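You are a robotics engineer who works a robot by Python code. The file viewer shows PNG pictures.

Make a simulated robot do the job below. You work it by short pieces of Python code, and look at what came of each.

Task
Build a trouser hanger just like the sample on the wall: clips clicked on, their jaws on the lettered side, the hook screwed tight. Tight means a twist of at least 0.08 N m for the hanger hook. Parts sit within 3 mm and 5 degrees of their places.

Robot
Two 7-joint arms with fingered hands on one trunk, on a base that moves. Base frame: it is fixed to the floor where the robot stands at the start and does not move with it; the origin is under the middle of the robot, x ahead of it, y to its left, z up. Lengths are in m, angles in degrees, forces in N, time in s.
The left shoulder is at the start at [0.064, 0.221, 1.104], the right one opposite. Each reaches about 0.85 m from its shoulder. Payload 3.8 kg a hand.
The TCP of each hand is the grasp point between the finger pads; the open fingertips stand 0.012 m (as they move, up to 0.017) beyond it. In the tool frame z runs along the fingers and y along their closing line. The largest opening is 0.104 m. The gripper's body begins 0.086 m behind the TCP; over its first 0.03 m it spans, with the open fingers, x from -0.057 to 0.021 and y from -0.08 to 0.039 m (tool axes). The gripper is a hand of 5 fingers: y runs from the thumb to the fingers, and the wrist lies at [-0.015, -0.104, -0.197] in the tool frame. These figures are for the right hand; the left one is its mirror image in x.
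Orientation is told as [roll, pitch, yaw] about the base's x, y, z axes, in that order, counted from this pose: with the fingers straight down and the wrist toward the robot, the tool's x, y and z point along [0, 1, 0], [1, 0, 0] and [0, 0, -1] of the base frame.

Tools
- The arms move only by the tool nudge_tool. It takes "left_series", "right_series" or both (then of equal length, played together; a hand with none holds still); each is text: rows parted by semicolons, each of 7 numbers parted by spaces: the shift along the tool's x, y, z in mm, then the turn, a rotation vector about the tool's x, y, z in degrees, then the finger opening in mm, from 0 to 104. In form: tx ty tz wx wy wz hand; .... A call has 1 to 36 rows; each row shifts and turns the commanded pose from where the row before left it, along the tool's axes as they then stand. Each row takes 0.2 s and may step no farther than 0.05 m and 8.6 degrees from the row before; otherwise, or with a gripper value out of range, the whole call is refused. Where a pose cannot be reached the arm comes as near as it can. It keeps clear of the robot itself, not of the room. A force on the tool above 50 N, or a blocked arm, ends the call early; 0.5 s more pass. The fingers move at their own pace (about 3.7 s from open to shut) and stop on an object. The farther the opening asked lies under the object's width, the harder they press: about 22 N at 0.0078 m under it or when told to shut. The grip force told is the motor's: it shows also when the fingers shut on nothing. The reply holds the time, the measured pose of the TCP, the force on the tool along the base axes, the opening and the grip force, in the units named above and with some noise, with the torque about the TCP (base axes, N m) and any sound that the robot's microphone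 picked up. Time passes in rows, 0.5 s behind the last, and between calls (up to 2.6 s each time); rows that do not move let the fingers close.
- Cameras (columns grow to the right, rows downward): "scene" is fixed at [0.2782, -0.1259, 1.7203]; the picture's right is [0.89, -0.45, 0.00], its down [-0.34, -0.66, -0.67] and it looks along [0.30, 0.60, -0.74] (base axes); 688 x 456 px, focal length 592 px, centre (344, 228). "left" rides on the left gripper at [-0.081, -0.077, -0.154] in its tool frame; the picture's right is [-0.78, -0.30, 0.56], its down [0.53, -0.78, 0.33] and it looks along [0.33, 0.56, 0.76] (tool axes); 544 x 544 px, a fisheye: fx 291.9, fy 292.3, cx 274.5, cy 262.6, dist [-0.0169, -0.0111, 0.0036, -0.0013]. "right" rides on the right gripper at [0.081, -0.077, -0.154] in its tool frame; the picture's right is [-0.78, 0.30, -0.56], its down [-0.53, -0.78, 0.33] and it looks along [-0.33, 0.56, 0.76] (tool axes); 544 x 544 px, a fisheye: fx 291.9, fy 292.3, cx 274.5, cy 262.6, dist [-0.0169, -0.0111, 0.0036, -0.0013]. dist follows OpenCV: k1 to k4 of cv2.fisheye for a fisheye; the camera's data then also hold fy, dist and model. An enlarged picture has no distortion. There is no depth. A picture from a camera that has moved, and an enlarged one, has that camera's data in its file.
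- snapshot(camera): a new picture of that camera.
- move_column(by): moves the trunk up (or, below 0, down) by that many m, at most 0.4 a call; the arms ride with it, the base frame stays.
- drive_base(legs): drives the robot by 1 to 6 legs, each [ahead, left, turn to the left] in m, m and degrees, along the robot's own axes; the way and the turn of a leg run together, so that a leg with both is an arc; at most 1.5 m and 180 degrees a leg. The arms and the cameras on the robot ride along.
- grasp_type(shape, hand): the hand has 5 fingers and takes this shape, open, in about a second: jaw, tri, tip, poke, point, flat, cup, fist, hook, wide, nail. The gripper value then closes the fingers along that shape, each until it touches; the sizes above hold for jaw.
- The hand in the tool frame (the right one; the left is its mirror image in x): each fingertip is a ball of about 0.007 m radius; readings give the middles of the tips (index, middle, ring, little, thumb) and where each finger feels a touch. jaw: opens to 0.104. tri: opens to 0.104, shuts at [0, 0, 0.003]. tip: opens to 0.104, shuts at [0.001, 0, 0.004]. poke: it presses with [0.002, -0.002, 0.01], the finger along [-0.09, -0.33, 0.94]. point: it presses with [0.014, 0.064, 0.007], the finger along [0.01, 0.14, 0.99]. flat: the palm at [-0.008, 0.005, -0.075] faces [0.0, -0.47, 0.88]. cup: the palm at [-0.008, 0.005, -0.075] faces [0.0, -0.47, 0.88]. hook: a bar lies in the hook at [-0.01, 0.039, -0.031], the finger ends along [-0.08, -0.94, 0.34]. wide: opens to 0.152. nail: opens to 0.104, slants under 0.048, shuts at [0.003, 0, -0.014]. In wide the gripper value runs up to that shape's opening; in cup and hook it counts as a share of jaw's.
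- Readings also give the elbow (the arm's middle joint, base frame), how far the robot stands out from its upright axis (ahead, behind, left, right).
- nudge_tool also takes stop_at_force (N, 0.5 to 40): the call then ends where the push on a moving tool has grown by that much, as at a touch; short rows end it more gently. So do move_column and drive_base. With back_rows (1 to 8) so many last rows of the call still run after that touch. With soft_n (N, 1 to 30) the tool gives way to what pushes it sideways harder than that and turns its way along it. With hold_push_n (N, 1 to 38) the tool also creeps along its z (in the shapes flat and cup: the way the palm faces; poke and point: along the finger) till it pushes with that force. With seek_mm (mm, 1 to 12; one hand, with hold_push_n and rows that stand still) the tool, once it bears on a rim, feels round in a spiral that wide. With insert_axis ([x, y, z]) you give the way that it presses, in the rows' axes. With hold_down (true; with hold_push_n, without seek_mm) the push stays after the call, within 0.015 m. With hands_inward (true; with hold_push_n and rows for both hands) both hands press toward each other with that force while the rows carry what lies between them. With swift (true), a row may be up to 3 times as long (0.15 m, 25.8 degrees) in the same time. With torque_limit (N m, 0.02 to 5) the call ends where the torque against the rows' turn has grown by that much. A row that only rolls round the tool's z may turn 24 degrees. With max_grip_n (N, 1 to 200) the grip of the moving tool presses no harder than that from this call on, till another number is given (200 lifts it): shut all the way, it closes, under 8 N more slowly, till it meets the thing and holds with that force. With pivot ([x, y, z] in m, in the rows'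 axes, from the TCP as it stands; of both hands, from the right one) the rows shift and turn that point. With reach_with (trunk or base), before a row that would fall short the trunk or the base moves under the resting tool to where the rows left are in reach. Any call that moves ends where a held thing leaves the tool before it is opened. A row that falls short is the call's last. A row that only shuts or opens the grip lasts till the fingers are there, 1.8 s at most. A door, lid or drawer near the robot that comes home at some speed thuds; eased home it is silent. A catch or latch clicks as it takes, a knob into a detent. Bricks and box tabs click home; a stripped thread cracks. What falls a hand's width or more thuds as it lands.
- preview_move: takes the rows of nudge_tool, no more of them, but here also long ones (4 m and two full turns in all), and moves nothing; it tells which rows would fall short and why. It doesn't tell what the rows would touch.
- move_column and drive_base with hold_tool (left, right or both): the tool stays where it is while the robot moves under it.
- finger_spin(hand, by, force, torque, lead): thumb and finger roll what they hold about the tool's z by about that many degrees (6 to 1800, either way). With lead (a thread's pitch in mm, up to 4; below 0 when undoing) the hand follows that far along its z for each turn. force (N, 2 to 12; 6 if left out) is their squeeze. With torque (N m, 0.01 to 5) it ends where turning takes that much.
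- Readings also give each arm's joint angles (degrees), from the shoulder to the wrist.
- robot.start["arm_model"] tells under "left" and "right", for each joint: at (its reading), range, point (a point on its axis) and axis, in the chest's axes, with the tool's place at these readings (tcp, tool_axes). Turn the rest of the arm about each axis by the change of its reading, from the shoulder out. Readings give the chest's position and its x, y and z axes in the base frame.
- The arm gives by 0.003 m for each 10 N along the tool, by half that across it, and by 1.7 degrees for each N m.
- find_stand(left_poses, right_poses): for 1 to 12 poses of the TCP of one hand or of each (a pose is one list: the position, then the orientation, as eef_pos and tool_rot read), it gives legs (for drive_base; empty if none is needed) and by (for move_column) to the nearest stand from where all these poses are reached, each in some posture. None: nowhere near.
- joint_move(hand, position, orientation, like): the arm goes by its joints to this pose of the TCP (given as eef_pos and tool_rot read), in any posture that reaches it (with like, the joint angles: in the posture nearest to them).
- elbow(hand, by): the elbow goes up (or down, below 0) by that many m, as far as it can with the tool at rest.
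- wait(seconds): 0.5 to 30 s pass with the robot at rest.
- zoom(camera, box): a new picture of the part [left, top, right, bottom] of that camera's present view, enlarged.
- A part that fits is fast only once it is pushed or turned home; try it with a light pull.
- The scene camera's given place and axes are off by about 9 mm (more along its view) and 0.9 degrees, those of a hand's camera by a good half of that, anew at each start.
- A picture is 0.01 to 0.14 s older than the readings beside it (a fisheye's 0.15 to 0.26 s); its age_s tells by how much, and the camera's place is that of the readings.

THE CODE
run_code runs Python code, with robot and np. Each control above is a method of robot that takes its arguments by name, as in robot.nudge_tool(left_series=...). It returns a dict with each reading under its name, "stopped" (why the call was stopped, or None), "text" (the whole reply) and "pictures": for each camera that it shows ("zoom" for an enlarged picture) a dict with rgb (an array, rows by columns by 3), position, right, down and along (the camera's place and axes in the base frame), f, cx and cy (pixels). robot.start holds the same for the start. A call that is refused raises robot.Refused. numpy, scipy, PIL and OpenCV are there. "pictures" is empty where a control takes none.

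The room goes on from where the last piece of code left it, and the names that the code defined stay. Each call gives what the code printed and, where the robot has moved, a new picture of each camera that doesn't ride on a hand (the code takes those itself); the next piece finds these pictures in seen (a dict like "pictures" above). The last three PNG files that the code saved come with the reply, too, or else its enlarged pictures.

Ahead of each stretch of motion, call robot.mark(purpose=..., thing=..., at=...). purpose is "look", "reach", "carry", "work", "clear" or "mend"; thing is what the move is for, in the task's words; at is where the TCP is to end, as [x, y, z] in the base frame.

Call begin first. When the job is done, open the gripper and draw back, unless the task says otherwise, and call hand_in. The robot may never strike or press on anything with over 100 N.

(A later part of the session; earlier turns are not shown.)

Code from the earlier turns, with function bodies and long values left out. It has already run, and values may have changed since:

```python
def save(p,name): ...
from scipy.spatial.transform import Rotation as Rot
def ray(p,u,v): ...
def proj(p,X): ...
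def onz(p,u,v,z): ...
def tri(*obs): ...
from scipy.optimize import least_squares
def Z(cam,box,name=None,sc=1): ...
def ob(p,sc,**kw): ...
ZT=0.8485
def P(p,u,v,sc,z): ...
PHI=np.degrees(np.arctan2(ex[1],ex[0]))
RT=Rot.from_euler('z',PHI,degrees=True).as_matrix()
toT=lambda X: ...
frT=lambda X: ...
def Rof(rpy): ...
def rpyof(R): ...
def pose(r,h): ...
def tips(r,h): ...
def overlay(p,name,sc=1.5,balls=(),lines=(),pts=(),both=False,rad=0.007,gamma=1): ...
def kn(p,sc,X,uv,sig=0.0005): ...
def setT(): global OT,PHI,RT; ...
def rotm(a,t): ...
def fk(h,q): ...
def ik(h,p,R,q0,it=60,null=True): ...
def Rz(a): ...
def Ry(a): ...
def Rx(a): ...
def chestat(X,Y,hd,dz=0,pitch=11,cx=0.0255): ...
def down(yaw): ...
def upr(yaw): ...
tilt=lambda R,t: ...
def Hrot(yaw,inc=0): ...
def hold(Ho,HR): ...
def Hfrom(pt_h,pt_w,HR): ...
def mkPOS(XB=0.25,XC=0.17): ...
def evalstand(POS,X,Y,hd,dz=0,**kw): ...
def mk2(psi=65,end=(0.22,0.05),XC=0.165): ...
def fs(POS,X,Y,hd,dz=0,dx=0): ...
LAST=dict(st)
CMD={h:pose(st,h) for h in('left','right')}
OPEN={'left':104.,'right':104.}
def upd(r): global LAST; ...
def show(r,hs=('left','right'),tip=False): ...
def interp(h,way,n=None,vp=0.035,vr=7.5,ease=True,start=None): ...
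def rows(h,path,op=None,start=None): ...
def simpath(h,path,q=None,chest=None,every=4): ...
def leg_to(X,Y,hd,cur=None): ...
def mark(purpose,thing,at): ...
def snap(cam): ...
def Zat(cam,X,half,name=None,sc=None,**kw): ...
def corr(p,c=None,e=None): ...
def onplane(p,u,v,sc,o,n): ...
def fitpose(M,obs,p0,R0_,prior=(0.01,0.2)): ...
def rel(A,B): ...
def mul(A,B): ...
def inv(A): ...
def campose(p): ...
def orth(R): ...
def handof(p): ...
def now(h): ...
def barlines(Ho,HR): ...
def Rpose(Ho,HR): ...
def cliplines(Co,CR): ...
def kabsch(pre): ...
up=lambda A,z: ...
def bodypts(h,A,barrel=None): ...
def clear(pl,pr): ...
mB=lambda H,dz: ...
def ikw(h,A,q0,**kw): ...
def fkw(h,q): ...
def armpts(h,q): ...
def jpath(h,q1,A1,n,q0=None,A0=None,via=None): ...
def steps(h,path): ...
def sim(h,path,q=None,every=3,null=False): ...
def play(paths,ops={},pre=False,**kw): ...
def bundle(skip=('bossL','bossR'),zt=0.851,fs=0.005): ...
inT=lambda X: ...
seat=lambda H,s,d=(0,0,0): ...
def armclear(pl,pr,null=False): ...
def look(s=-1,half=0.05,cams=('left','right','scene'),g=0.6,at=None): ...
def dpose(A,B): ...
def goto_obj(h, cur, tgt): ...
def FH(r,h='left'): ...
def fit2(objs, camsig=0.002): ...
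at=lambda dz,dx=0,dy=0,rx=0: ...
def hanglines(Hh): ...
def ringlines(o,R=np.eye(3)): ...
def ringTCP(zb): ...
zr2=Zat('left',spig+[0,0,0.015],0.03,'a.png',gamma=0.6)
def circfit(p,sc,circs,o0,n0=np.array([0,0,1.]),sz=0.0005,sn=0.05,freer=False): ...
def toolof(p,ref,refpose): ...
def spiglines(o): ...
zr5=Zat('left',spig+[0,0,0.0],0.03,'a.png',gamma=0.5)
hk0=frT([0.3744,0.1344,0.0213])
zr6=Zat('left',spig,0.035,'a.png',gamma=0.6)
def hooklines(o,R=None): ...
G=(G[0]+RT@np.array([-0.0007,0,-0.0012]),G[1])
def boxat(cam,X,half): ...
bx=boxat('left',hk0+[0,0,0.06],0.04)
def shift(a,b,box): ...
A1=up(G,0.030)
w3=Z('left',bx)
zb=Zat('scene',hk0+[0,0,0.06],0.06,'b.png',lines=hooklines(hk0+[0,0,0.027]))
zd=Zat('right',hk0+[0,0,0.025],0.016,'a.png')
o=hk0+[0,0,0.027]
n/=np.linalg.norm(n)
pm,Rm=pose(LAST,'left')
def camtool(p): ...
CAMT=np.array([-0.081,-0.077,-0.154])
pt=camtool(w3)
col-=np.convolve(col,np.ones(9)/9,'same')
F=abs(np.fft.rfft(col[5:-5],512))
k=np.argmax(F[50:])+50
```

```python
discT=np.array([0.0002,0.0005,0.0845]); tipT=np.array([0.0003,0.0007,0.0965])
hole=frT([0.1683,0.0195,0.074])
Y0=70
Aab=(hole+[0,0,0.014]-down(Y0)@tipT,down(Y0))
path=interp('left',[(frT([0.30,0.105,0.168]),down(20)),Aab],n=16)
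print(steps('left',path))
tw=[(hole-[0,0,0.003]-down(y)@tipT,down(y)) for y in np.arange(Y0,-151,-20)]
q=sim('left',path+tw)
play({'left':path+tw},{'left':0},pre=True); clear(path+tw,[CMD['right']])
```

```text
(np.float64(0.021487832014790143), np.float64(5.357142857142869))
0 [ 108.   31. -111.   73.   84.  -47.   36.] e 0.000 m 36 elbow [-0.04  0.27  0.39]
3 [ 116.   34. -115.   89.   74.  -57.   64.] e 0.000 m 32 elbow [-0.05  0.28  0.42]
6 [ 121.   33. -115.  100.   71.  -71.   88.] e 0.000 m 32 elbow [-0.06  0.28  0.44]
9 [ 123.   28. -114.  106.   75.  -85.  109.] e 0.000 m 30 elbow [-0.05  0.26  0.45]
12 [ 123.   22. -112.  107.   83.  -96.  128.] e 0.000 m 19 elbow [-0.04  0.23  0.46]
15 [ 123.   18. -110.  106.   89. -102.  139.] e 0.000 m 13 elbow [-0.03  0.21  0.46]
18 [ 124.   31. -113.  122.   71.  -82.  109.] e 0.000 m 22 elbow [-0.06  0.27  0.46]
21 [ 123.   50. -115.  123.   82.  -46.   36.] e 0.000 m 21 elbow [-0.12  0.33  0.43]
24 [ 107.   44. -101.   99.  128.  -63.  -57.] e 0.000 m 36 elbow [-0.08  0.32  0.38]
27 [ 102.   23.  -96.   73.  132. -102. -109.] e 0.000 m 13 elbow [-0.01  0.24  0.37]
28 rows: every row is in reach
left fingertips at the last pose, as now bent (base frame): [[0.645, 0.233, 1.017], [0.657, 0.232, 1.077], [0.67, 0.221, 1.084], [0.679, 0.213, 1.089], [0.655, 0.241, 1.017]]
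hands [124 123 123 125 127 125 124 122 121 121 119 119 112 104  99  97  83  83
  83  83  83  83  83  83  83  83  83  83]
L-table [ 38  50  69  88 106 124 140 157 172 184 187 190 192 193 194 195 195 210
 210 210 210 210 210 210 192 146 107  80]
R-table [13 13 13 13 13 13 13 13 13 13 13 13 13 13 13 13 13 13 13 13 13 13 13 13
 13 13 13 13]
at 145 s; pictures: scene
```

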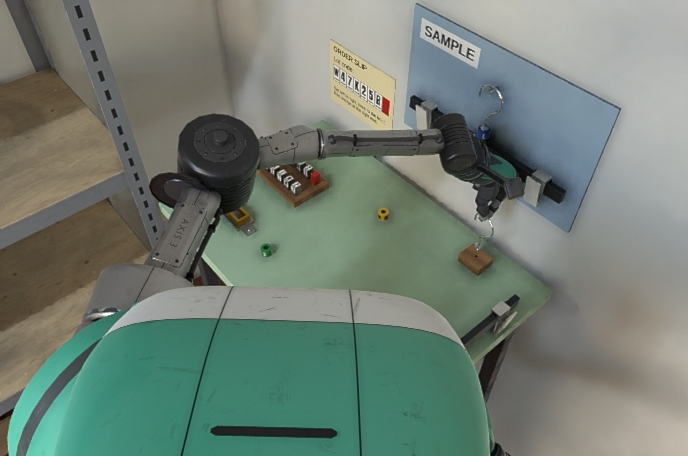

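```python
Y0=65
Aab=(hole+[0,0,0.014]-down(Y0)@tipT,down(Y0))
path=interp('left',[(frT([0.30,0.105,0.168]),down(19)),Aab],n=16)
mark('carry','hanger hook',Aab[0]-[0,0,0.017])
r=play({'left':path+[Aab]*2},{'left':0},tip=True); show(r,('right',))
w4=Z('left',bx); overlay(w4,'a.png',2,gamma=0.7)
bx2=boxat('left',hole+[0,0,0.012],0.025); w5=Z('left',bx2); overlay(w5,'b.png',2,gamma=0.7,pts=[hole])
```

```text
t 148.6 stopped: None
left T [167.3  17.3 185.6] rot [0.4, 0.0, 77.9] F [-0.3, 0.8, -0.5] M [-0.02, -0.01, -0.01] gap 0.0 g 4.8 q [ 124.   19. -111.  108.   88.  -99.  135.] err [-0.7 -1.6  1.1] [ 0.1  0.4 -0.2]
  tips [[-0.4, 5.6, 5.1], [7.8, -2.8, -56.7], [25.1, -5.0, -64.2], [36.4, -6.2, -69.6], [0.9, -8.1, 2.2]]
{'left_mean force': [0.25, -0.66, 0.03], 'left_touch': [[-0.0016, 0.0003, 0.0063], None, None, None, [-0.0007, -0.0033, 0.0061]], 'right_mean force': [0.07, -0.39, 2.47], 'right_touch': [[0.0064, 0.0135, 0.0028], [-0.0108, 0.0124, 0.0032], [-0.0273, 0.0116, -0.0001], None, [-0.0006, -0.0118, 0.0025]], "left joints allow a turn about the tool's z of": [280.0, -70.0]}
t 148.6 stopped: None
right T [85.3 14.1 35.5] rot [-109.8, -85.4, -142.5] F [0.3, -0.8, 2.0] M [-0.03, 0.06, 0.03] gap 0.0195 g 21.6 q [ 48.  28. -97.  73.  32.  79.  15.] err [-1.4 -1.4  1.8] [-0.3 -0.2 -0.2]
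{'left_mean force': [0.25, -0.66, 0.03], 'left_touch': [[-0.0016, 0.0003, 0.0063], None, None, None, [-0.0007, -0.0033, 0.0061]], 'right_mean force': [0.07, -0.39, 2.47], 'right_touch': [[0.0064, 0.0135, 0.0028], [-0.0108, 0.0124, 0.0032], [-0.0273, 0.0116, -0.0001], None, [-0.0006, -0.0118, 0.0025]], "left joints allow a turn about the tool's z of": [280.0, -70.0]}
at 149 s; pictures: scene, a.png, b.png
```

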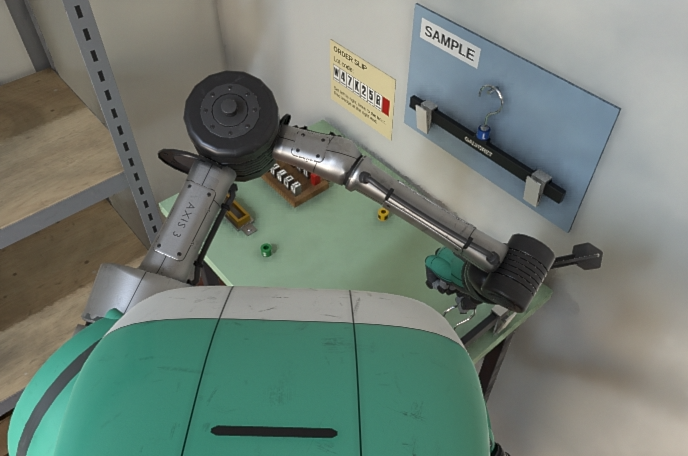

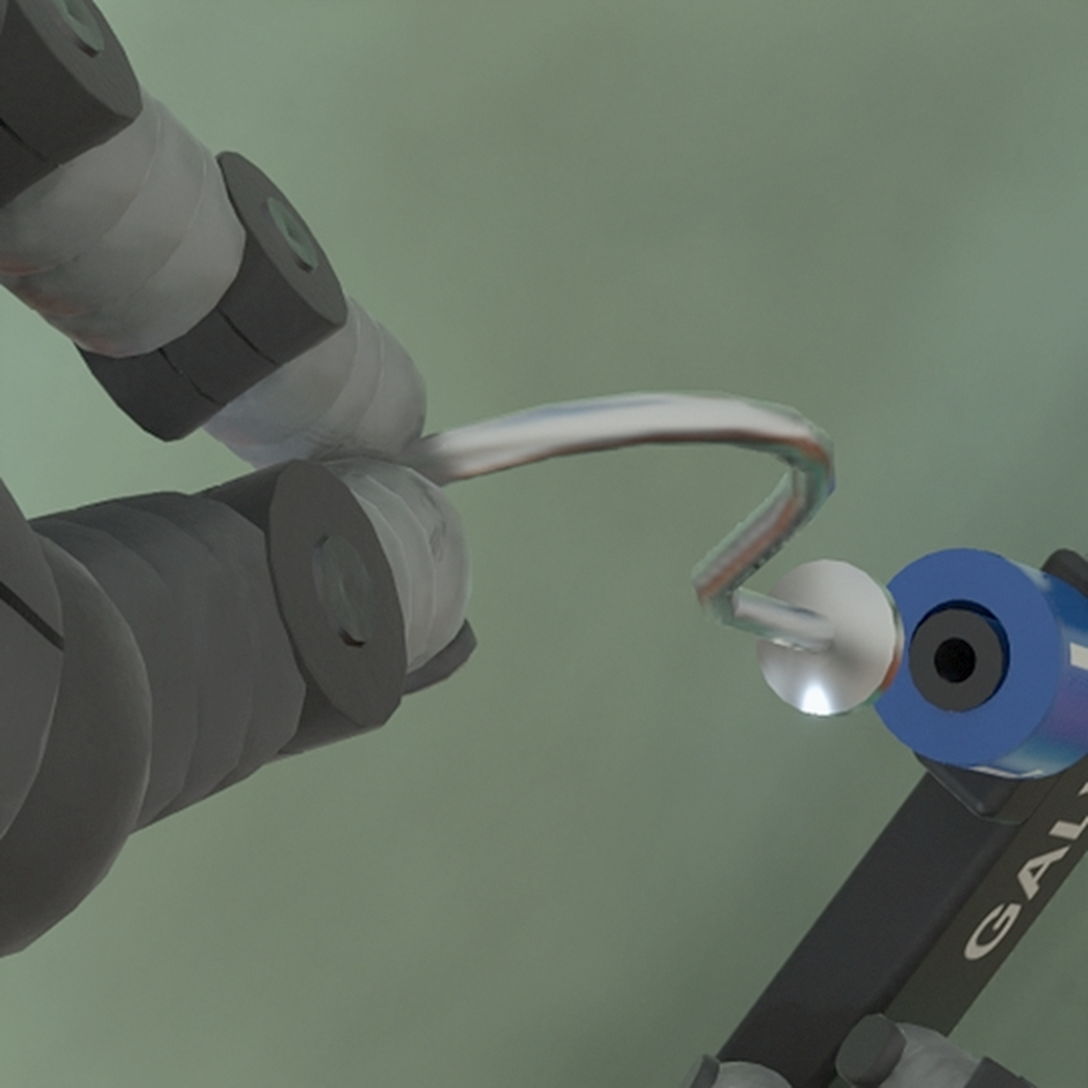

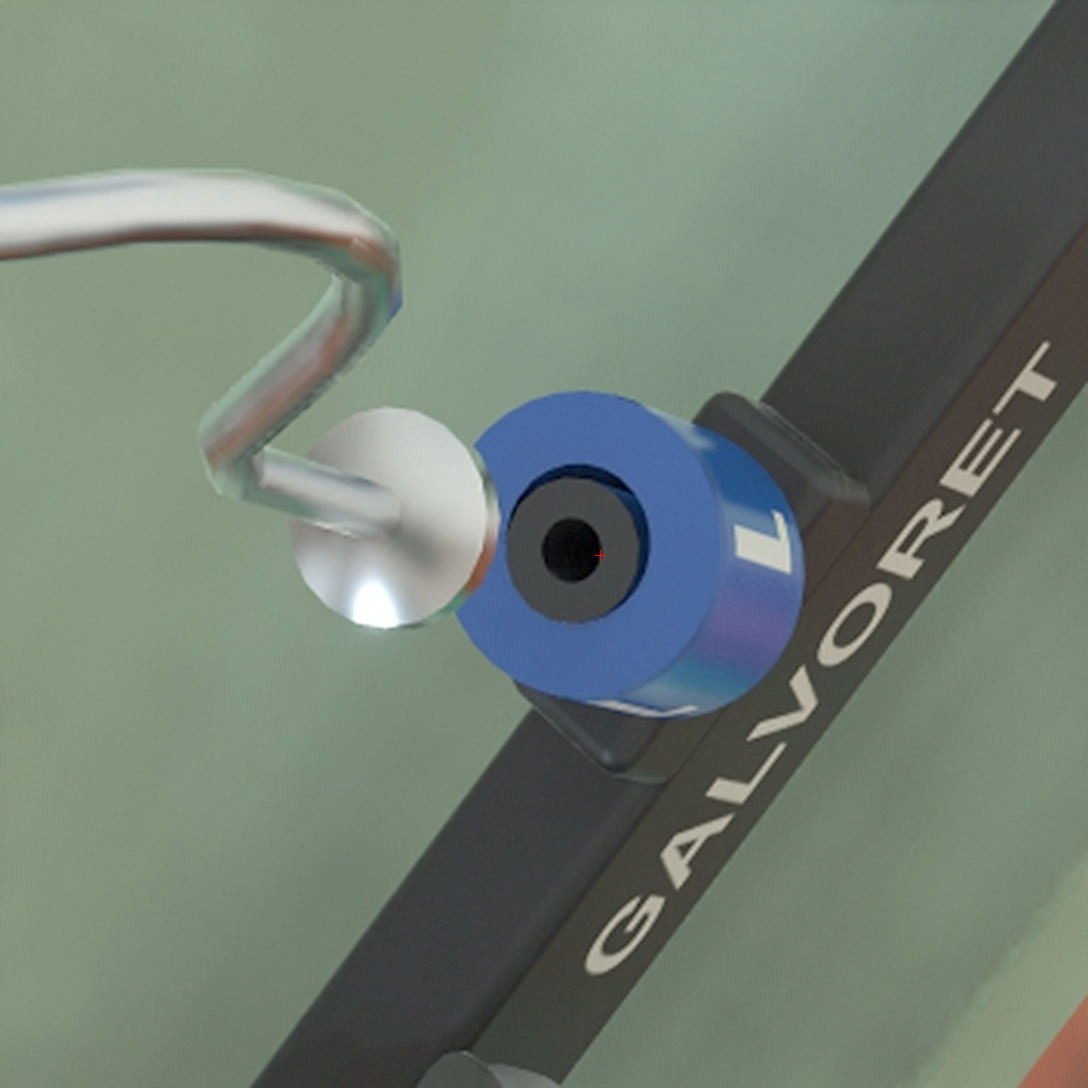

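```python
pm,Rm=pose(LAST,'left'); pt=camtool(w5); print(toT(pt)*1000,toT(pm)*1000,toT(CMD['left'][0])*1000)
D=onplane(w5,388,517,2,pt+Rm@[0,0,0.0845],Rm[:,2]); print('disc tool',Rm.T@(D-pt)*1000)
top=pt+Rm@np.array([-0.0005,-0.001,0.006]); ax=(D-top)/np.linalg.norm(D-top); Tp=D+ax*0.012; print('tip',toT(Tp)*1000,np.degrees(RT.T@ax))
for z in (0.073,0.074,0.075): print(z,toT(P(w5,571,549,2,ZT+z))*1000, RT.T@(P(w5,571,549,2,ZT+z)-Tp)*1000)
X,e=tri((corr(w5),571/2,549/2),(corr(zr6),490/2,514/2),(corr(zr5),557/2,519/2),(corr(zr2),659/2,594/2)); print(toT(X)*1000,e)
zb=Zat('scene',hole+[0,0,0.05],0.05,'b.png',lines=hooklines(D,Rz(PHI+Y0-8)),pts=[hole])
```

```text
[167.4396  19.4567 187.003 ] [167.2677  17.3476 185.6338] [168.2761  18.7388 184.5   ]
disc tool [ 1.4901  0.5935 84.5   ]
tip [165.5619  21.2634  90.5242] [ -1.1816   1.8393 -57.2541]
0.073 [167.0821  21.9625  73.    ] [  1.5202   0.6992 -17.5242]
0.074 [167.254   21.5469  74.    ] [  1.6921   0.2835 -16.5242]
0.075 [167.4258  21.1312  75.    ] [  1.864   -0.1322 -15.5242]
[167.4564  19.9601  75.8545] [np.float64(0.8), np.float64(0.2), np.float64(1.3), np.float64(0.6)]
at 149 s; pictures: b.png
```

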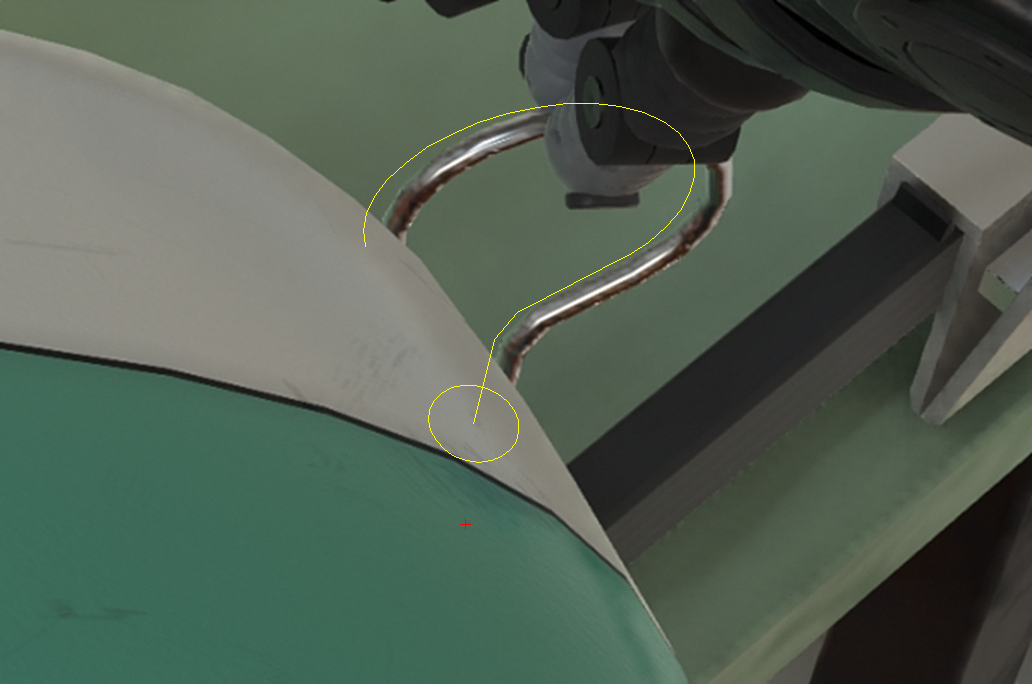

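```python
A1=(CMD['left'][0]+RT@np.array([0.0019,-0.0005,-0.0115]),CMD['left'][1])
r=play({'left':interp('left',[A1],n=3)+[A1]*2},{'left':0},tip=True)
w6=Z('left',bx2); overlay(w6,'b.png',2,gamma=0.7)
```

```text
t 149.7 stopped: None
left T [170.6  17.6 174.6] rot [0.4, 0.0, 77.9] F [-0.2, -0.2, -0.6] M [-0.02, -0.01, -0.04] gap 0.0 g 5.0 q [ 123.   18. -112.  108.   87.  -98.  136.] err [ 0.6 -0.5  1.6] [ 0.1  0.4 -0.2]
  tips [[-0.4, 5.6, 5.1], [7.8, -2.8, -56.7], [25.1, -5.0, -64.2], [36.4, -6.2, -69.6], [0.9, -8.1, 2.2]]
{'left_mean force': [0.4, 0.05, 0.14], 'left_touch': [[-0.0015, 0.0001, 0.0062], None, None, None, [-0.0007, -0.0032, 0.0063]], 'right_mean force': [0.34, 0.23, 2.32], 'right_touch': [[0.0066, 0.0134, 0.0046], [-0.0107, 0.0117, 0.0025], [-0.0271, 0.0108, 0.0003], None, [0.0002, -0.0115, 0.0031]], "left joints allow a turn about the tool's z of": [280.0, -70.0]}
at 150 s; pictures: scene, b.png
```

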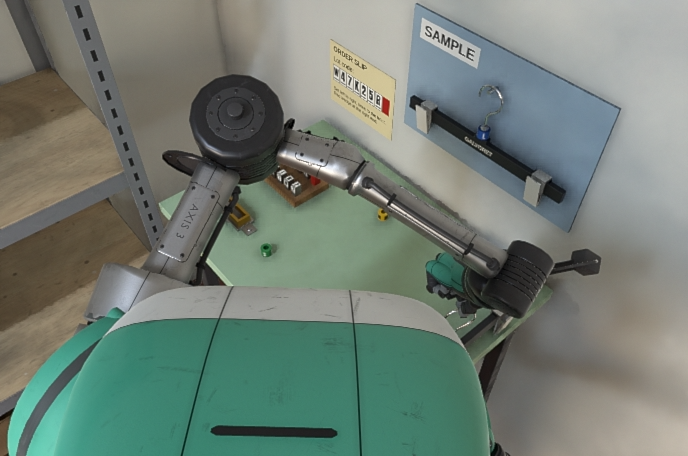

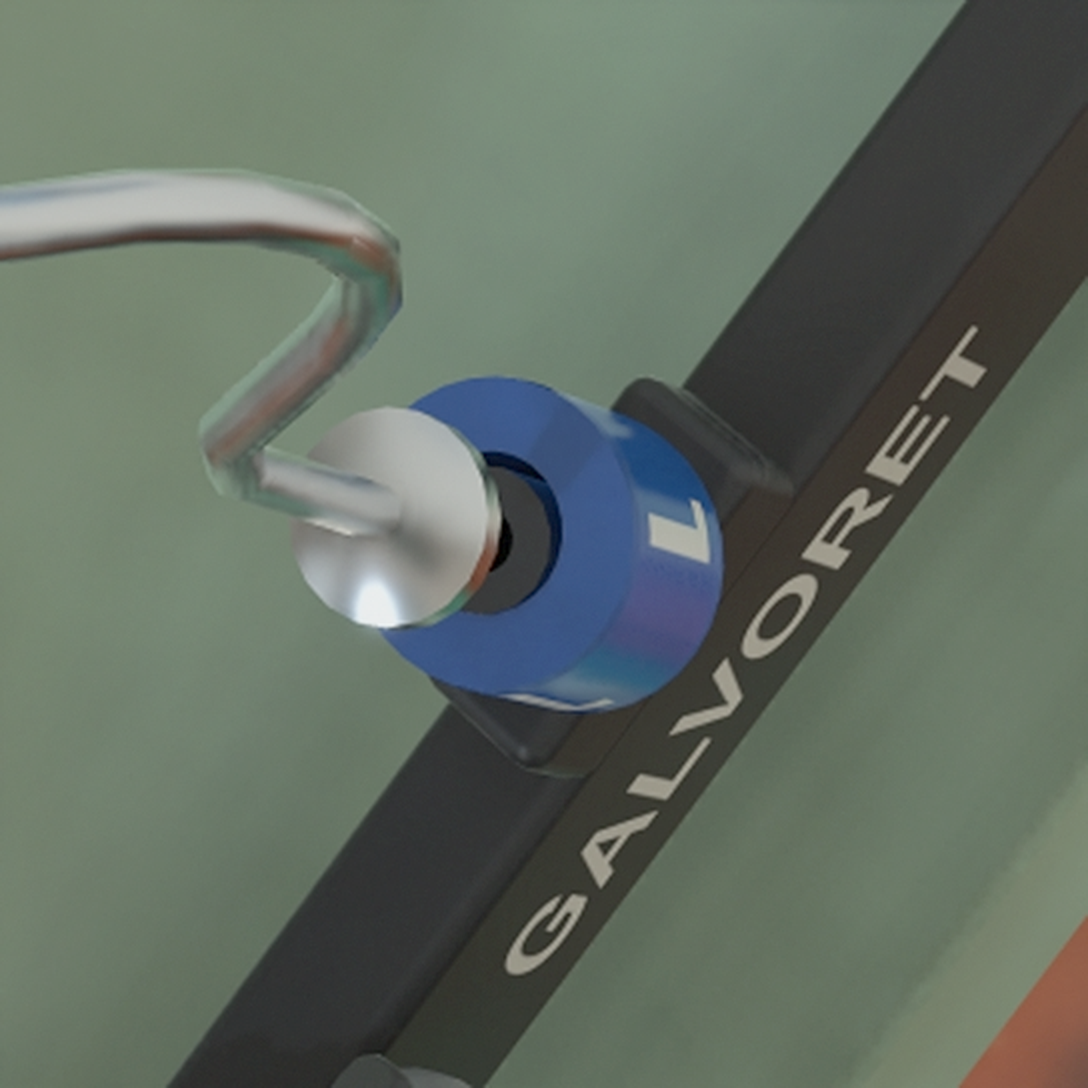

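```python
def offs(w,duv,huv,gaps):
    pm,Rm=pose(LAST,'left'); pt=camtool(w); print(toT(pt)*1000,toT(pm)*1000,toT(CMD['left'][0])*1000)
    D=onplane(w,*duv,2,pt+Rm@[0,0,0.0845],Rm[:,2]); top=pt+Rm@np.array([-0.0005,-0.001,0.006]); ax=(D-top)/np.linalg.norm(D-top); Tp=D+ax*0.012; print('tip',toT(Tp)*1000,np.degrees(RT.T@ax))
    for g in gaps: print(g,RT.T@(P(w,*huv,2,Tp[2]-g/1000)-Tp)*1000)
offs(w6,(390,517),(482,540),(2,3,4,5))
```

```text
[169.9046  18.5769 175.703 ] [170.6109  17.5987 174.6338] [170.1761  18.2388 173.    ]
tip [168.6033  19.7931  79.216 ] [ -0.817    1.4659 -57.2712]
2 [ 0.4736 -0.1949 -2.    ]
3 [ 0.2897  0.24   -3.    ]
4 [ 0.1057  0.6748 -4.    ]
5 [-0.0782  1.1097 -5.    ]
at 150 s; pictures: none, as the robot has not moved
```

```python
A1=(CMD['left'][0]+RT@np.array([0.0002,0.0003,-0.001]),CMD['left'][1]); A2=up(A1,-0.011)
r=play({'left':[A1]+interp('left',[A2],start=A1,n=9,ease=False)+[A2]*2},{'left':0},tip=True,stop_at_force=2)
w7=Z('left',bx2); overlay(w7,'b.png',2,gamma=0.7); w8=Z('left',bx); overlay(w8,'a.png',2,gamma=0.7)
```

```text
t 152.5 stopped: stopped in row 11 (left hand): the force on the tool changed by as much as was asked; the commanded pose now lies on the row's line, as far along as the tool got
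left T [169.2  18.1 162.6] rot [0.4, 0.0, 77.9] F [-1.3, -0.7, 2.1] M [-0.03, 0.0, 0.02] gap 0.0 g 4.5 q [ 122.   18. -112.  108.   86.  -98.  137.] err [-1.1 -0.7  1.6] [ 0.1  0.4 -0.2]
  tips [[-2.9, 3.7, 4.1], [7.8, -2.8, -56.7], [25.1, -5.0, -64.2], [36.4, -6.2, -69.6], [0.9, -8.1, 2.2]]
{'left_touch': [[-0.0007, 0.0002, 0.0068], None, None, None, [0.0004, -0.0032, 0.0065]], 'right_touch': [[0.0067, 0.0132, 0.0034], [-0.011, 0.0117, 0.0031], [-0.0269, 0.0116, 0.0019], None, [0.0004, -0.0111, 0.0031]], "left joints allow a turn about the tool's z of": [280.0, -50.0], 'stopped in row 11 (left hand)': "the force on the tool changed by as much as was asked; the commanded pose now lies on the row's line, as far along as the tool got"}
at 152 s; pictures: scene, b.png, a.png
```

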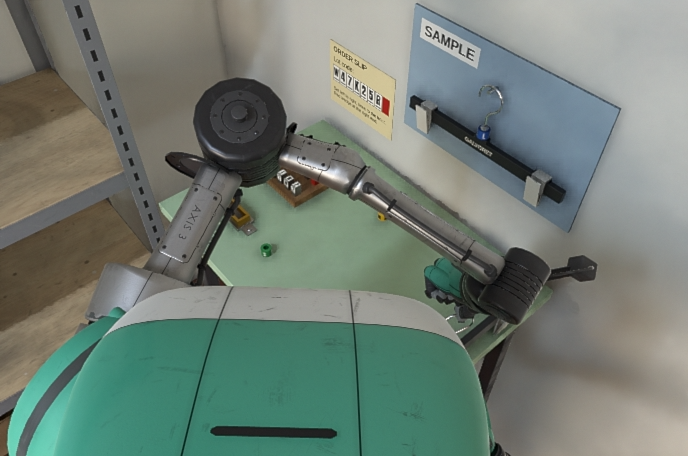

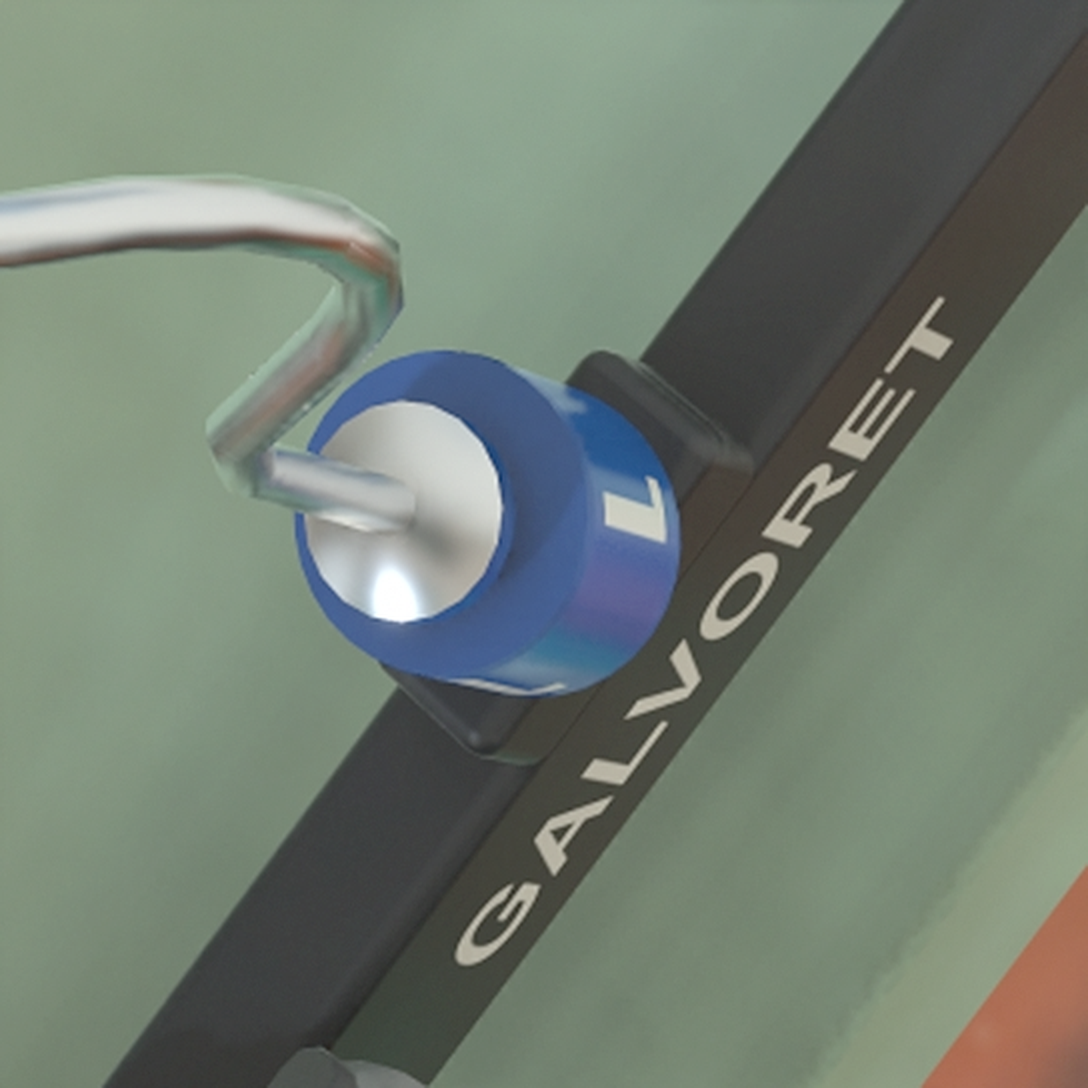

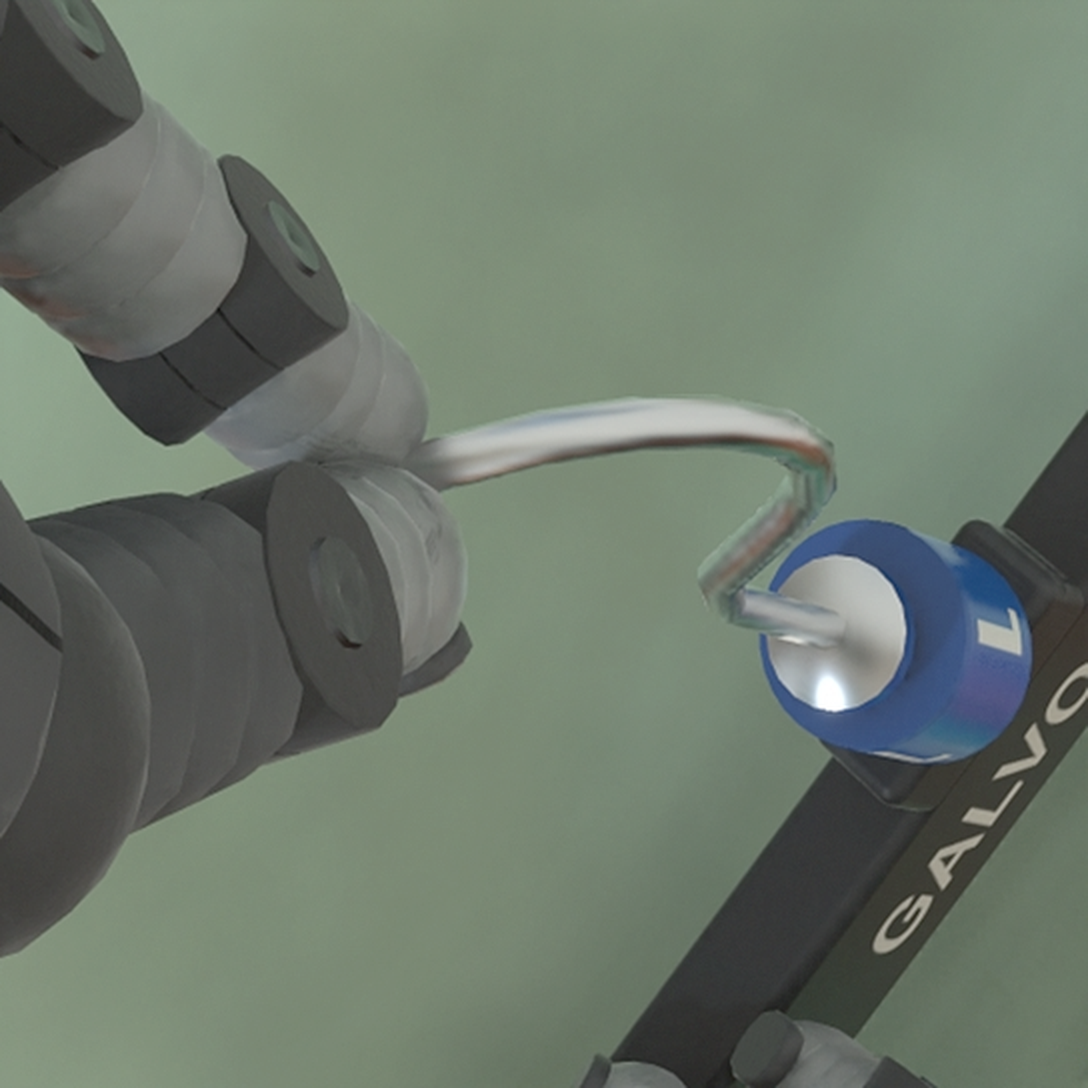

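```python
mark('work','hanger hook',CMD['left'][0])
def yawof(R): 
    y=RT.T@R[:,1]; return np.degrees(np.arctan2(y[1],y[0]))
def twist(angs,op,**kw):
    r=upd(robot.nudge_tool(left_series='; '.join('0 0 0 0 0 %g %g'%(a,op) for a in angs),**kw)); CMD['left']=pose(r,'left'); OPEN['left']=op; show(r,('left',),True); print('yaw',yawof(CMD['left'][1])); return r
r=twist([5,10]+[14]*13+[8,0,0],0,hold_push_n=2,pivot=[-0.0003,-0.0014,0.006],torque_limit=0.12)
show(r,('right',))
w9=Z('left',bx); overlay(w9,'a.png',2,gamma=0.7); w10=Z('left',bx2); overlay(w10,'b.png',2,gamma=0.7)
```

```text
t 156.6 stopped: None
left T [169.4  16.8 166.8] rot [-0.2, -0.5, -126.9] F [0.2, 0.3, 1.8] M [0.0, 0.0, 0.01] gap 0.0 g 5.0 q [  97.   26.  -88.   76.  128. -100.  -98.] err [0. 0. 0.] [0. 0. 0.]
  tips [[-1.5, 5.3, 3.7], [9.6, -3.2, -57.2], [25.1, -5.0, -64.2], [36.4, -6.2, -69.6], [-1.3, -6.5, 2.4]]
{'left_mean force': [-0.24, 0.9, 2.76], 'right_mean force': [0.67, -0.27, 2.08], 'right_touch': [[0.0067, 0.0131, 0.004], [-0.0107, 0.0125, 0.0028], [-0.0269, 0.0114, 0.0013], None, [-0.0002, -0.0109, 0.0026]], "left joints allow a turn about the tool's z of": [80.0, -280.0]}
yaw -139.95930935064806
t 156.6 stopped: None
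right T [85.2 14.  36.4] rot [-110.1, -85.4, -142.2] F [0.8, -0.4, 2.4] M [-0.02, 0.01, -0.01] gap 0.0191 g 20.7 q [ 48.  28. -97.  73.  32.  79.  15.] err [-1.5 -1.5  2.7] [-0.3 -0.2 -0.2]
{'left_mean force': [-0.24, 0.9, 2.76], 'right_mean force': [0.67, -0.27, 2.08], 'right_touch': [[0.0067, 0.0131, 0.004], [-0.0107, 0.0125, 0.0028], [-0.0269, 0.0114, 0.0013], None, [-0.0002, -0.0109, 0.0026]], "left joints allow a turn about the tool's z of": [80.0, -280.0]}
at 157 s; pictures: scene, a.png, b.png
```

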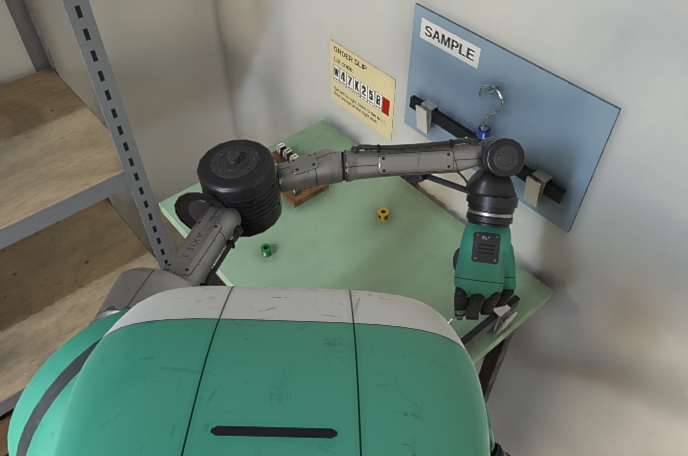

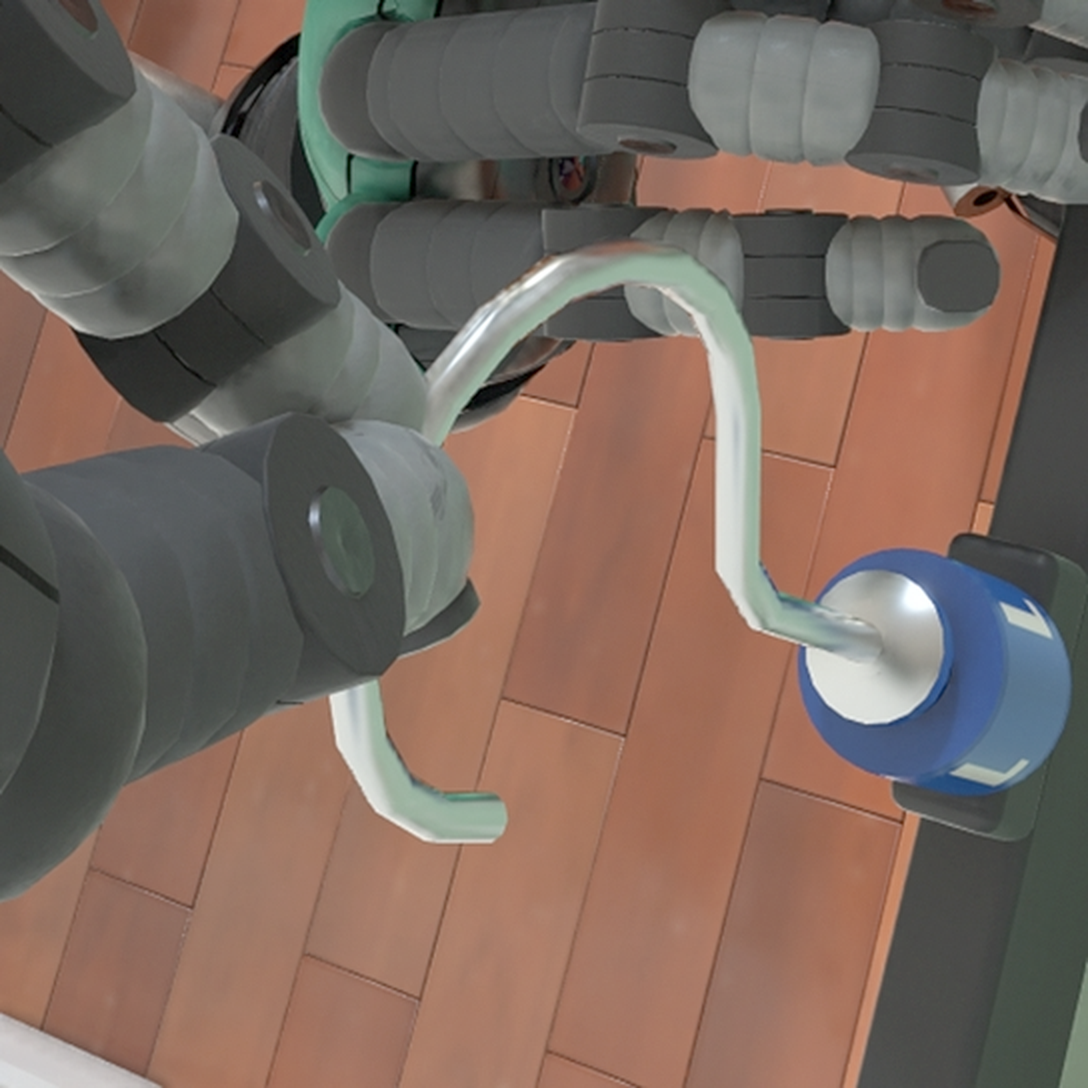

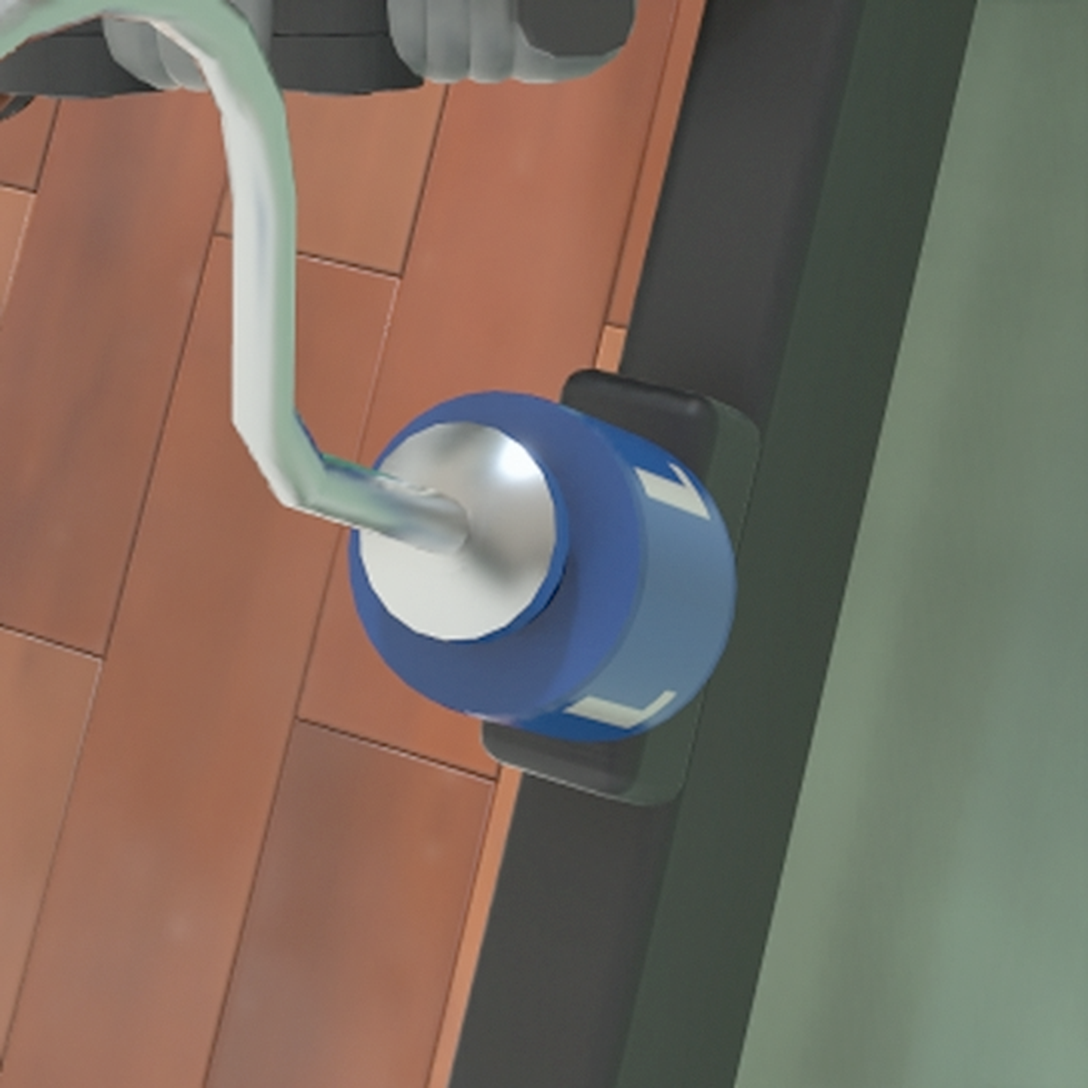

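```python
HC=np.array([(0,0),(0,22),(-2.4,28.5),(-17,40.3)]+[(23.2*np.cos(t),56.1+23.2*np.sin(t)) for t in np.radians(np.linspace(215,-16,24))])
def hookR(yaw,tx=0,ty=0): return RT@Rot.from_rotvec([tx,ty,0]).as_matrix()@Rz(yaw)
def segd(p,L):
    a=L[:-1]; b=L[1:]; t=np.clip(((p-a)*(b-a)).sum(1)/((b-a)**2).sum(1),0,1); return np.linalg.norm(a+t[:,None]*(b-a)-p,axis=1).min()
def hookfit(w,sc,disc,tip,pts,yaw0,z0=0.079):
    q=corr(w); o0=frT([0.168,0.0195,z0])
    def res(x):
        o=o0+x[:3]; R=hookR(x[3],x[4],x[5]); L=np.array([proj(q,o+R@np.array([0,y,z])/1000)*sc for y,z in HC])
        r=list(L[0]-disc)+(list(L[-1]-tip) if tip else [])+[segd(np.array(p),L) for p in pts]
        return np.r_[np.array(r)/2,x[2]/0.001,x[4:]/0.03]
    s=least_squares(res,[0,0,0,yaw0,0,0],x_scale=[.001,.001,.001,1,.01,.01]); x=s.x
    o=o0+x[:3]; R=hookR(x[3],x[4],x[5])
    print('res',np.round(s.fun*2,1)); print('disc',np.round(toT(o)*1000,1),'yaw %.1f'%x[3],'top',np.round(toT(o+R@[0,0,0.0793])*1000,1)); return o,R,x[3]
ho,hR,hy=hookfit(w9,2,(873,646),(500,815),[(762,612),(738,572),(738,450),(730,340),(690,280),(620,262),(540,287),(470,352),(355,700),(365,760),(400,803),(450,817)],-95)
overlay(w9,'a.png',2,lines=hooklines(ho,hR))
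def gap(w,sc,duv,ruv):
    Rc=P(w,*ruv,sc,ZT+0.0743); a,d=ray(corr(w),duv[0]/sc,duv[1]/sc); t=((Rc-a)[:2]@d[:2])/(d[:2]@d[:2]); X=a+t*d; print('ring c',np.round(toT(Rc)*1000,1),'disc top above ring',np.round(RT.T@(X-Rc)*1000,1))
gap(w7,2,(404,511),(440,514)); gap(w10,2,(457,531),(497,555))
```

```text
res [ 1.8  0.4 -8.   3.1  3.1  0.9  0.3  2.4  0.1  3.4  2.2  1.   0.9  5.2
  2.6  3.6 -2.   1.6  0.2]
disc [165.7  17.3  78. ] yaw -99.5 top [165.9  15.4 157.3]
ring c [167.9  20.9  74.3] disc top above ring [-0.5 -0.2  5.1]
ring c [166.4  18.6  74.3] disc top above ring [-0.6  0.   6.7]
at 157 s; pictures: a.png
```

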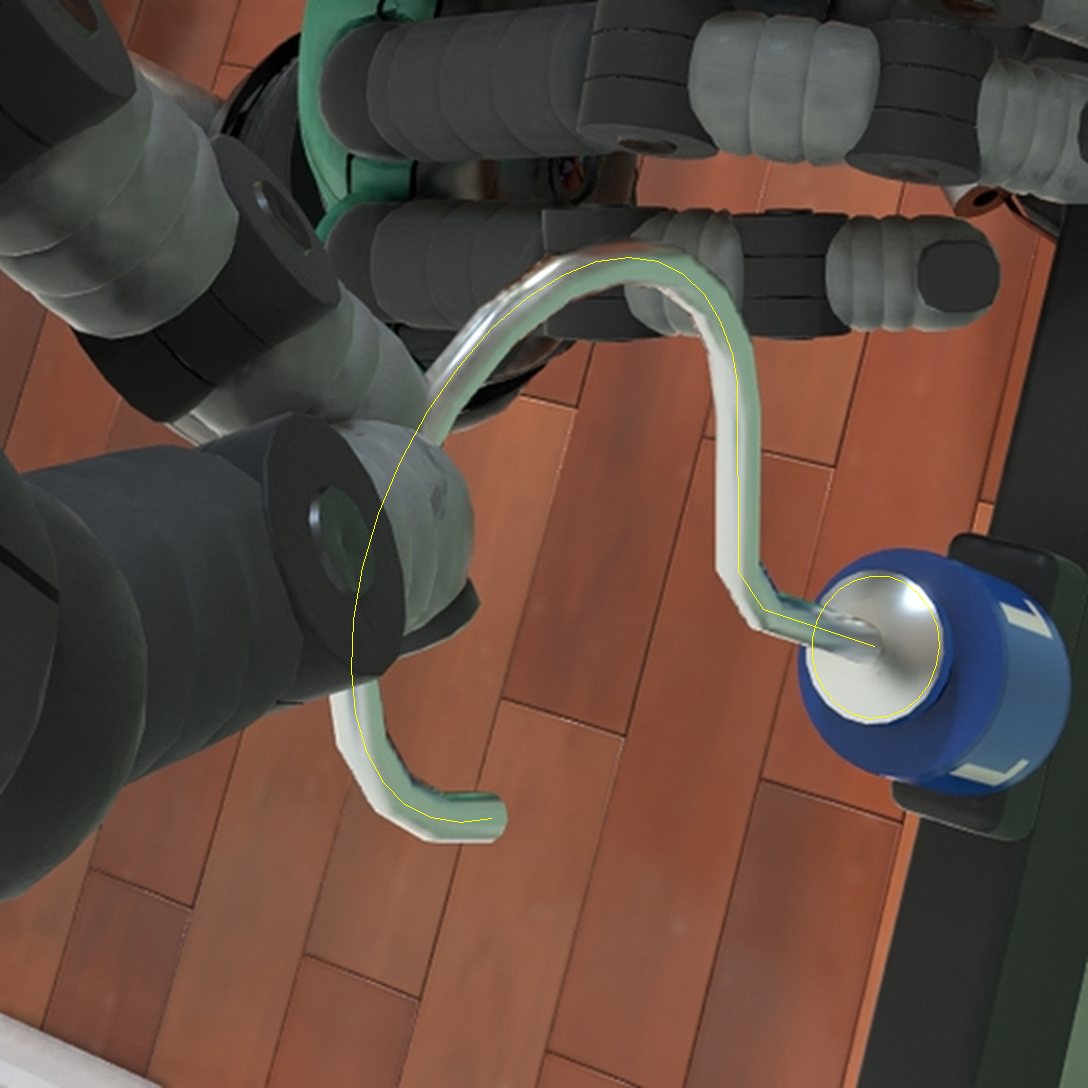

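```python
AX=np.array([0.1673,0.0193]); pc=np.array([-0.0005,-0.0007,0])
def FK(yaw,z): R=down(yaw); return (frT([AX[0],AX[1],z])-R@pc,R)
def rollrows(A,angs):
    o=[]; R=A[1]
    for a in angs: R=R@Rz(a); o.append((A[0],R))
    return o
ZU=0.1745; ZD=0.148
def back(y0,y1,zu=None,zd=None,first=False):
    zu=zu or ZU; zd=zd or ZD; c=frT([AX[0],AX[1],0])
    p=[(c+[0,0,(zu+zd)/2+0.002],down(y0+7)),(c+[0,0,zu],down(y0+15))]
    if first: p=[CMD['left'],(c+[0,0,zu],down(y0+7)),(c+[0,0,zu],down(y0+15))]
    tot=y1-8-(y0+15); n=int(np.ceil((tot+16)/22.5)); w=np.ones(n); w[0]=w[-1]=0.68; a=tot*w/w.sum()
    p+=rollrows(p[-1],-a)
    p+=[(c+[0,0,zu-0.006],down(y1-1)),(c+[0,0,zd+0.007],down(y1)),(c+[0,0,zd],down(y1))]
    return p
path=back(-140,37,first=True); print([round(yawof(a[1])) for a in path])
play({'left':path},{'left':25},pre=True)
```

```text
[-140, -133, -125, -111, -90, -69, -48, -27, -6, 15, 29, 36, 37, 37]
14 rows: every row is in reach
left fingertips at the last pose, as now bent (base frame): [[0.652, 0.236, 0.995], [0.639, 0.237, 1.056], [0.625, 0.245, 1.063], [0.615, 0.252, 1.068], [0.644, 0.228, 0.996]]
at 157 s; pictures: scene
```

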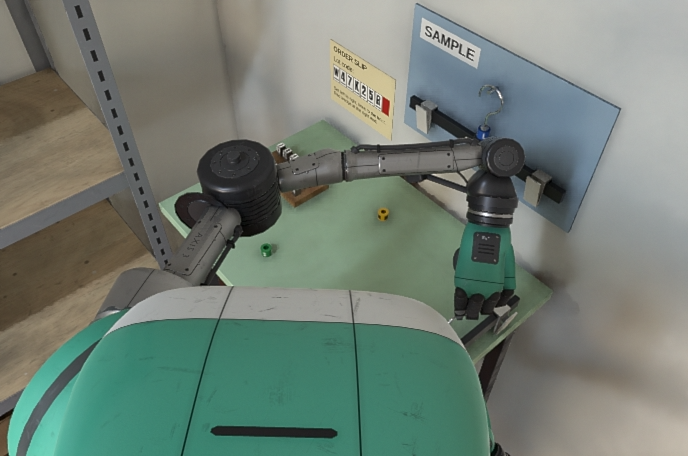

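```python
path[0]=(frT([AX[0],AX[1],ZU-0.001])*[0,0,1]+CMD['left'][0]*[1,1,0],CMD['left'][1])
mark('work','hanger hook',path[-1][0])
r=play({'left':path+[path[-1]]},{'left':[0,25]},tip=True); print(yawof(pose(r,'left')[1]))
bx3=boxat('left',frT([AX[0],AX[1],0.118]),0.05)
w11=Z('left',bx3); overlay(w11,'a.png',2,gamma=0.7,lines=hooklines(frT([AX[0],AX[1],0.078]),hookR(-99.5)))
zb=Zat('scene',frT([AX[0],AX[1],0.14]),0.05,'b.png',lines=hooklines(frT([AX[0],AX[1],0.078]),hookR(-99.5)))
```

```text
t 159.8 stopped: None
left T [168.3  19.7 147.6] rot [0.3, -0.1, 49.9] F [0.7, 0.1, -0.7] M [-0.03, -0.01, 0.01] gap 0.0239 g 0.1 q [ 113.   31. -105.  120.   66.  -92.  114.] err [ 0.9  0.6 -0.4] [ 0.3  0.2 -0.2]
  tips [[-1.1, 19.6, 3.8], [9.4, -3.5, -46.8], [25.3, -7.0, -55.8], [36.2, -7.8, -62.5], [0.0, -21.0, 3.4]]
{'right_touch': [[0.0061, 0.0132, 0.0035], [-0.01, 0.0124, 0.0027], [-0.0271, 0.0102, -0.0005], None, [-0.0002, -0.0115, 0.0023]], "left joints allow a turn about the tool's z of": [260.0, -100.0]}
36.84069064935198
at 160 s; pictures: scene, a.png, b.png
```

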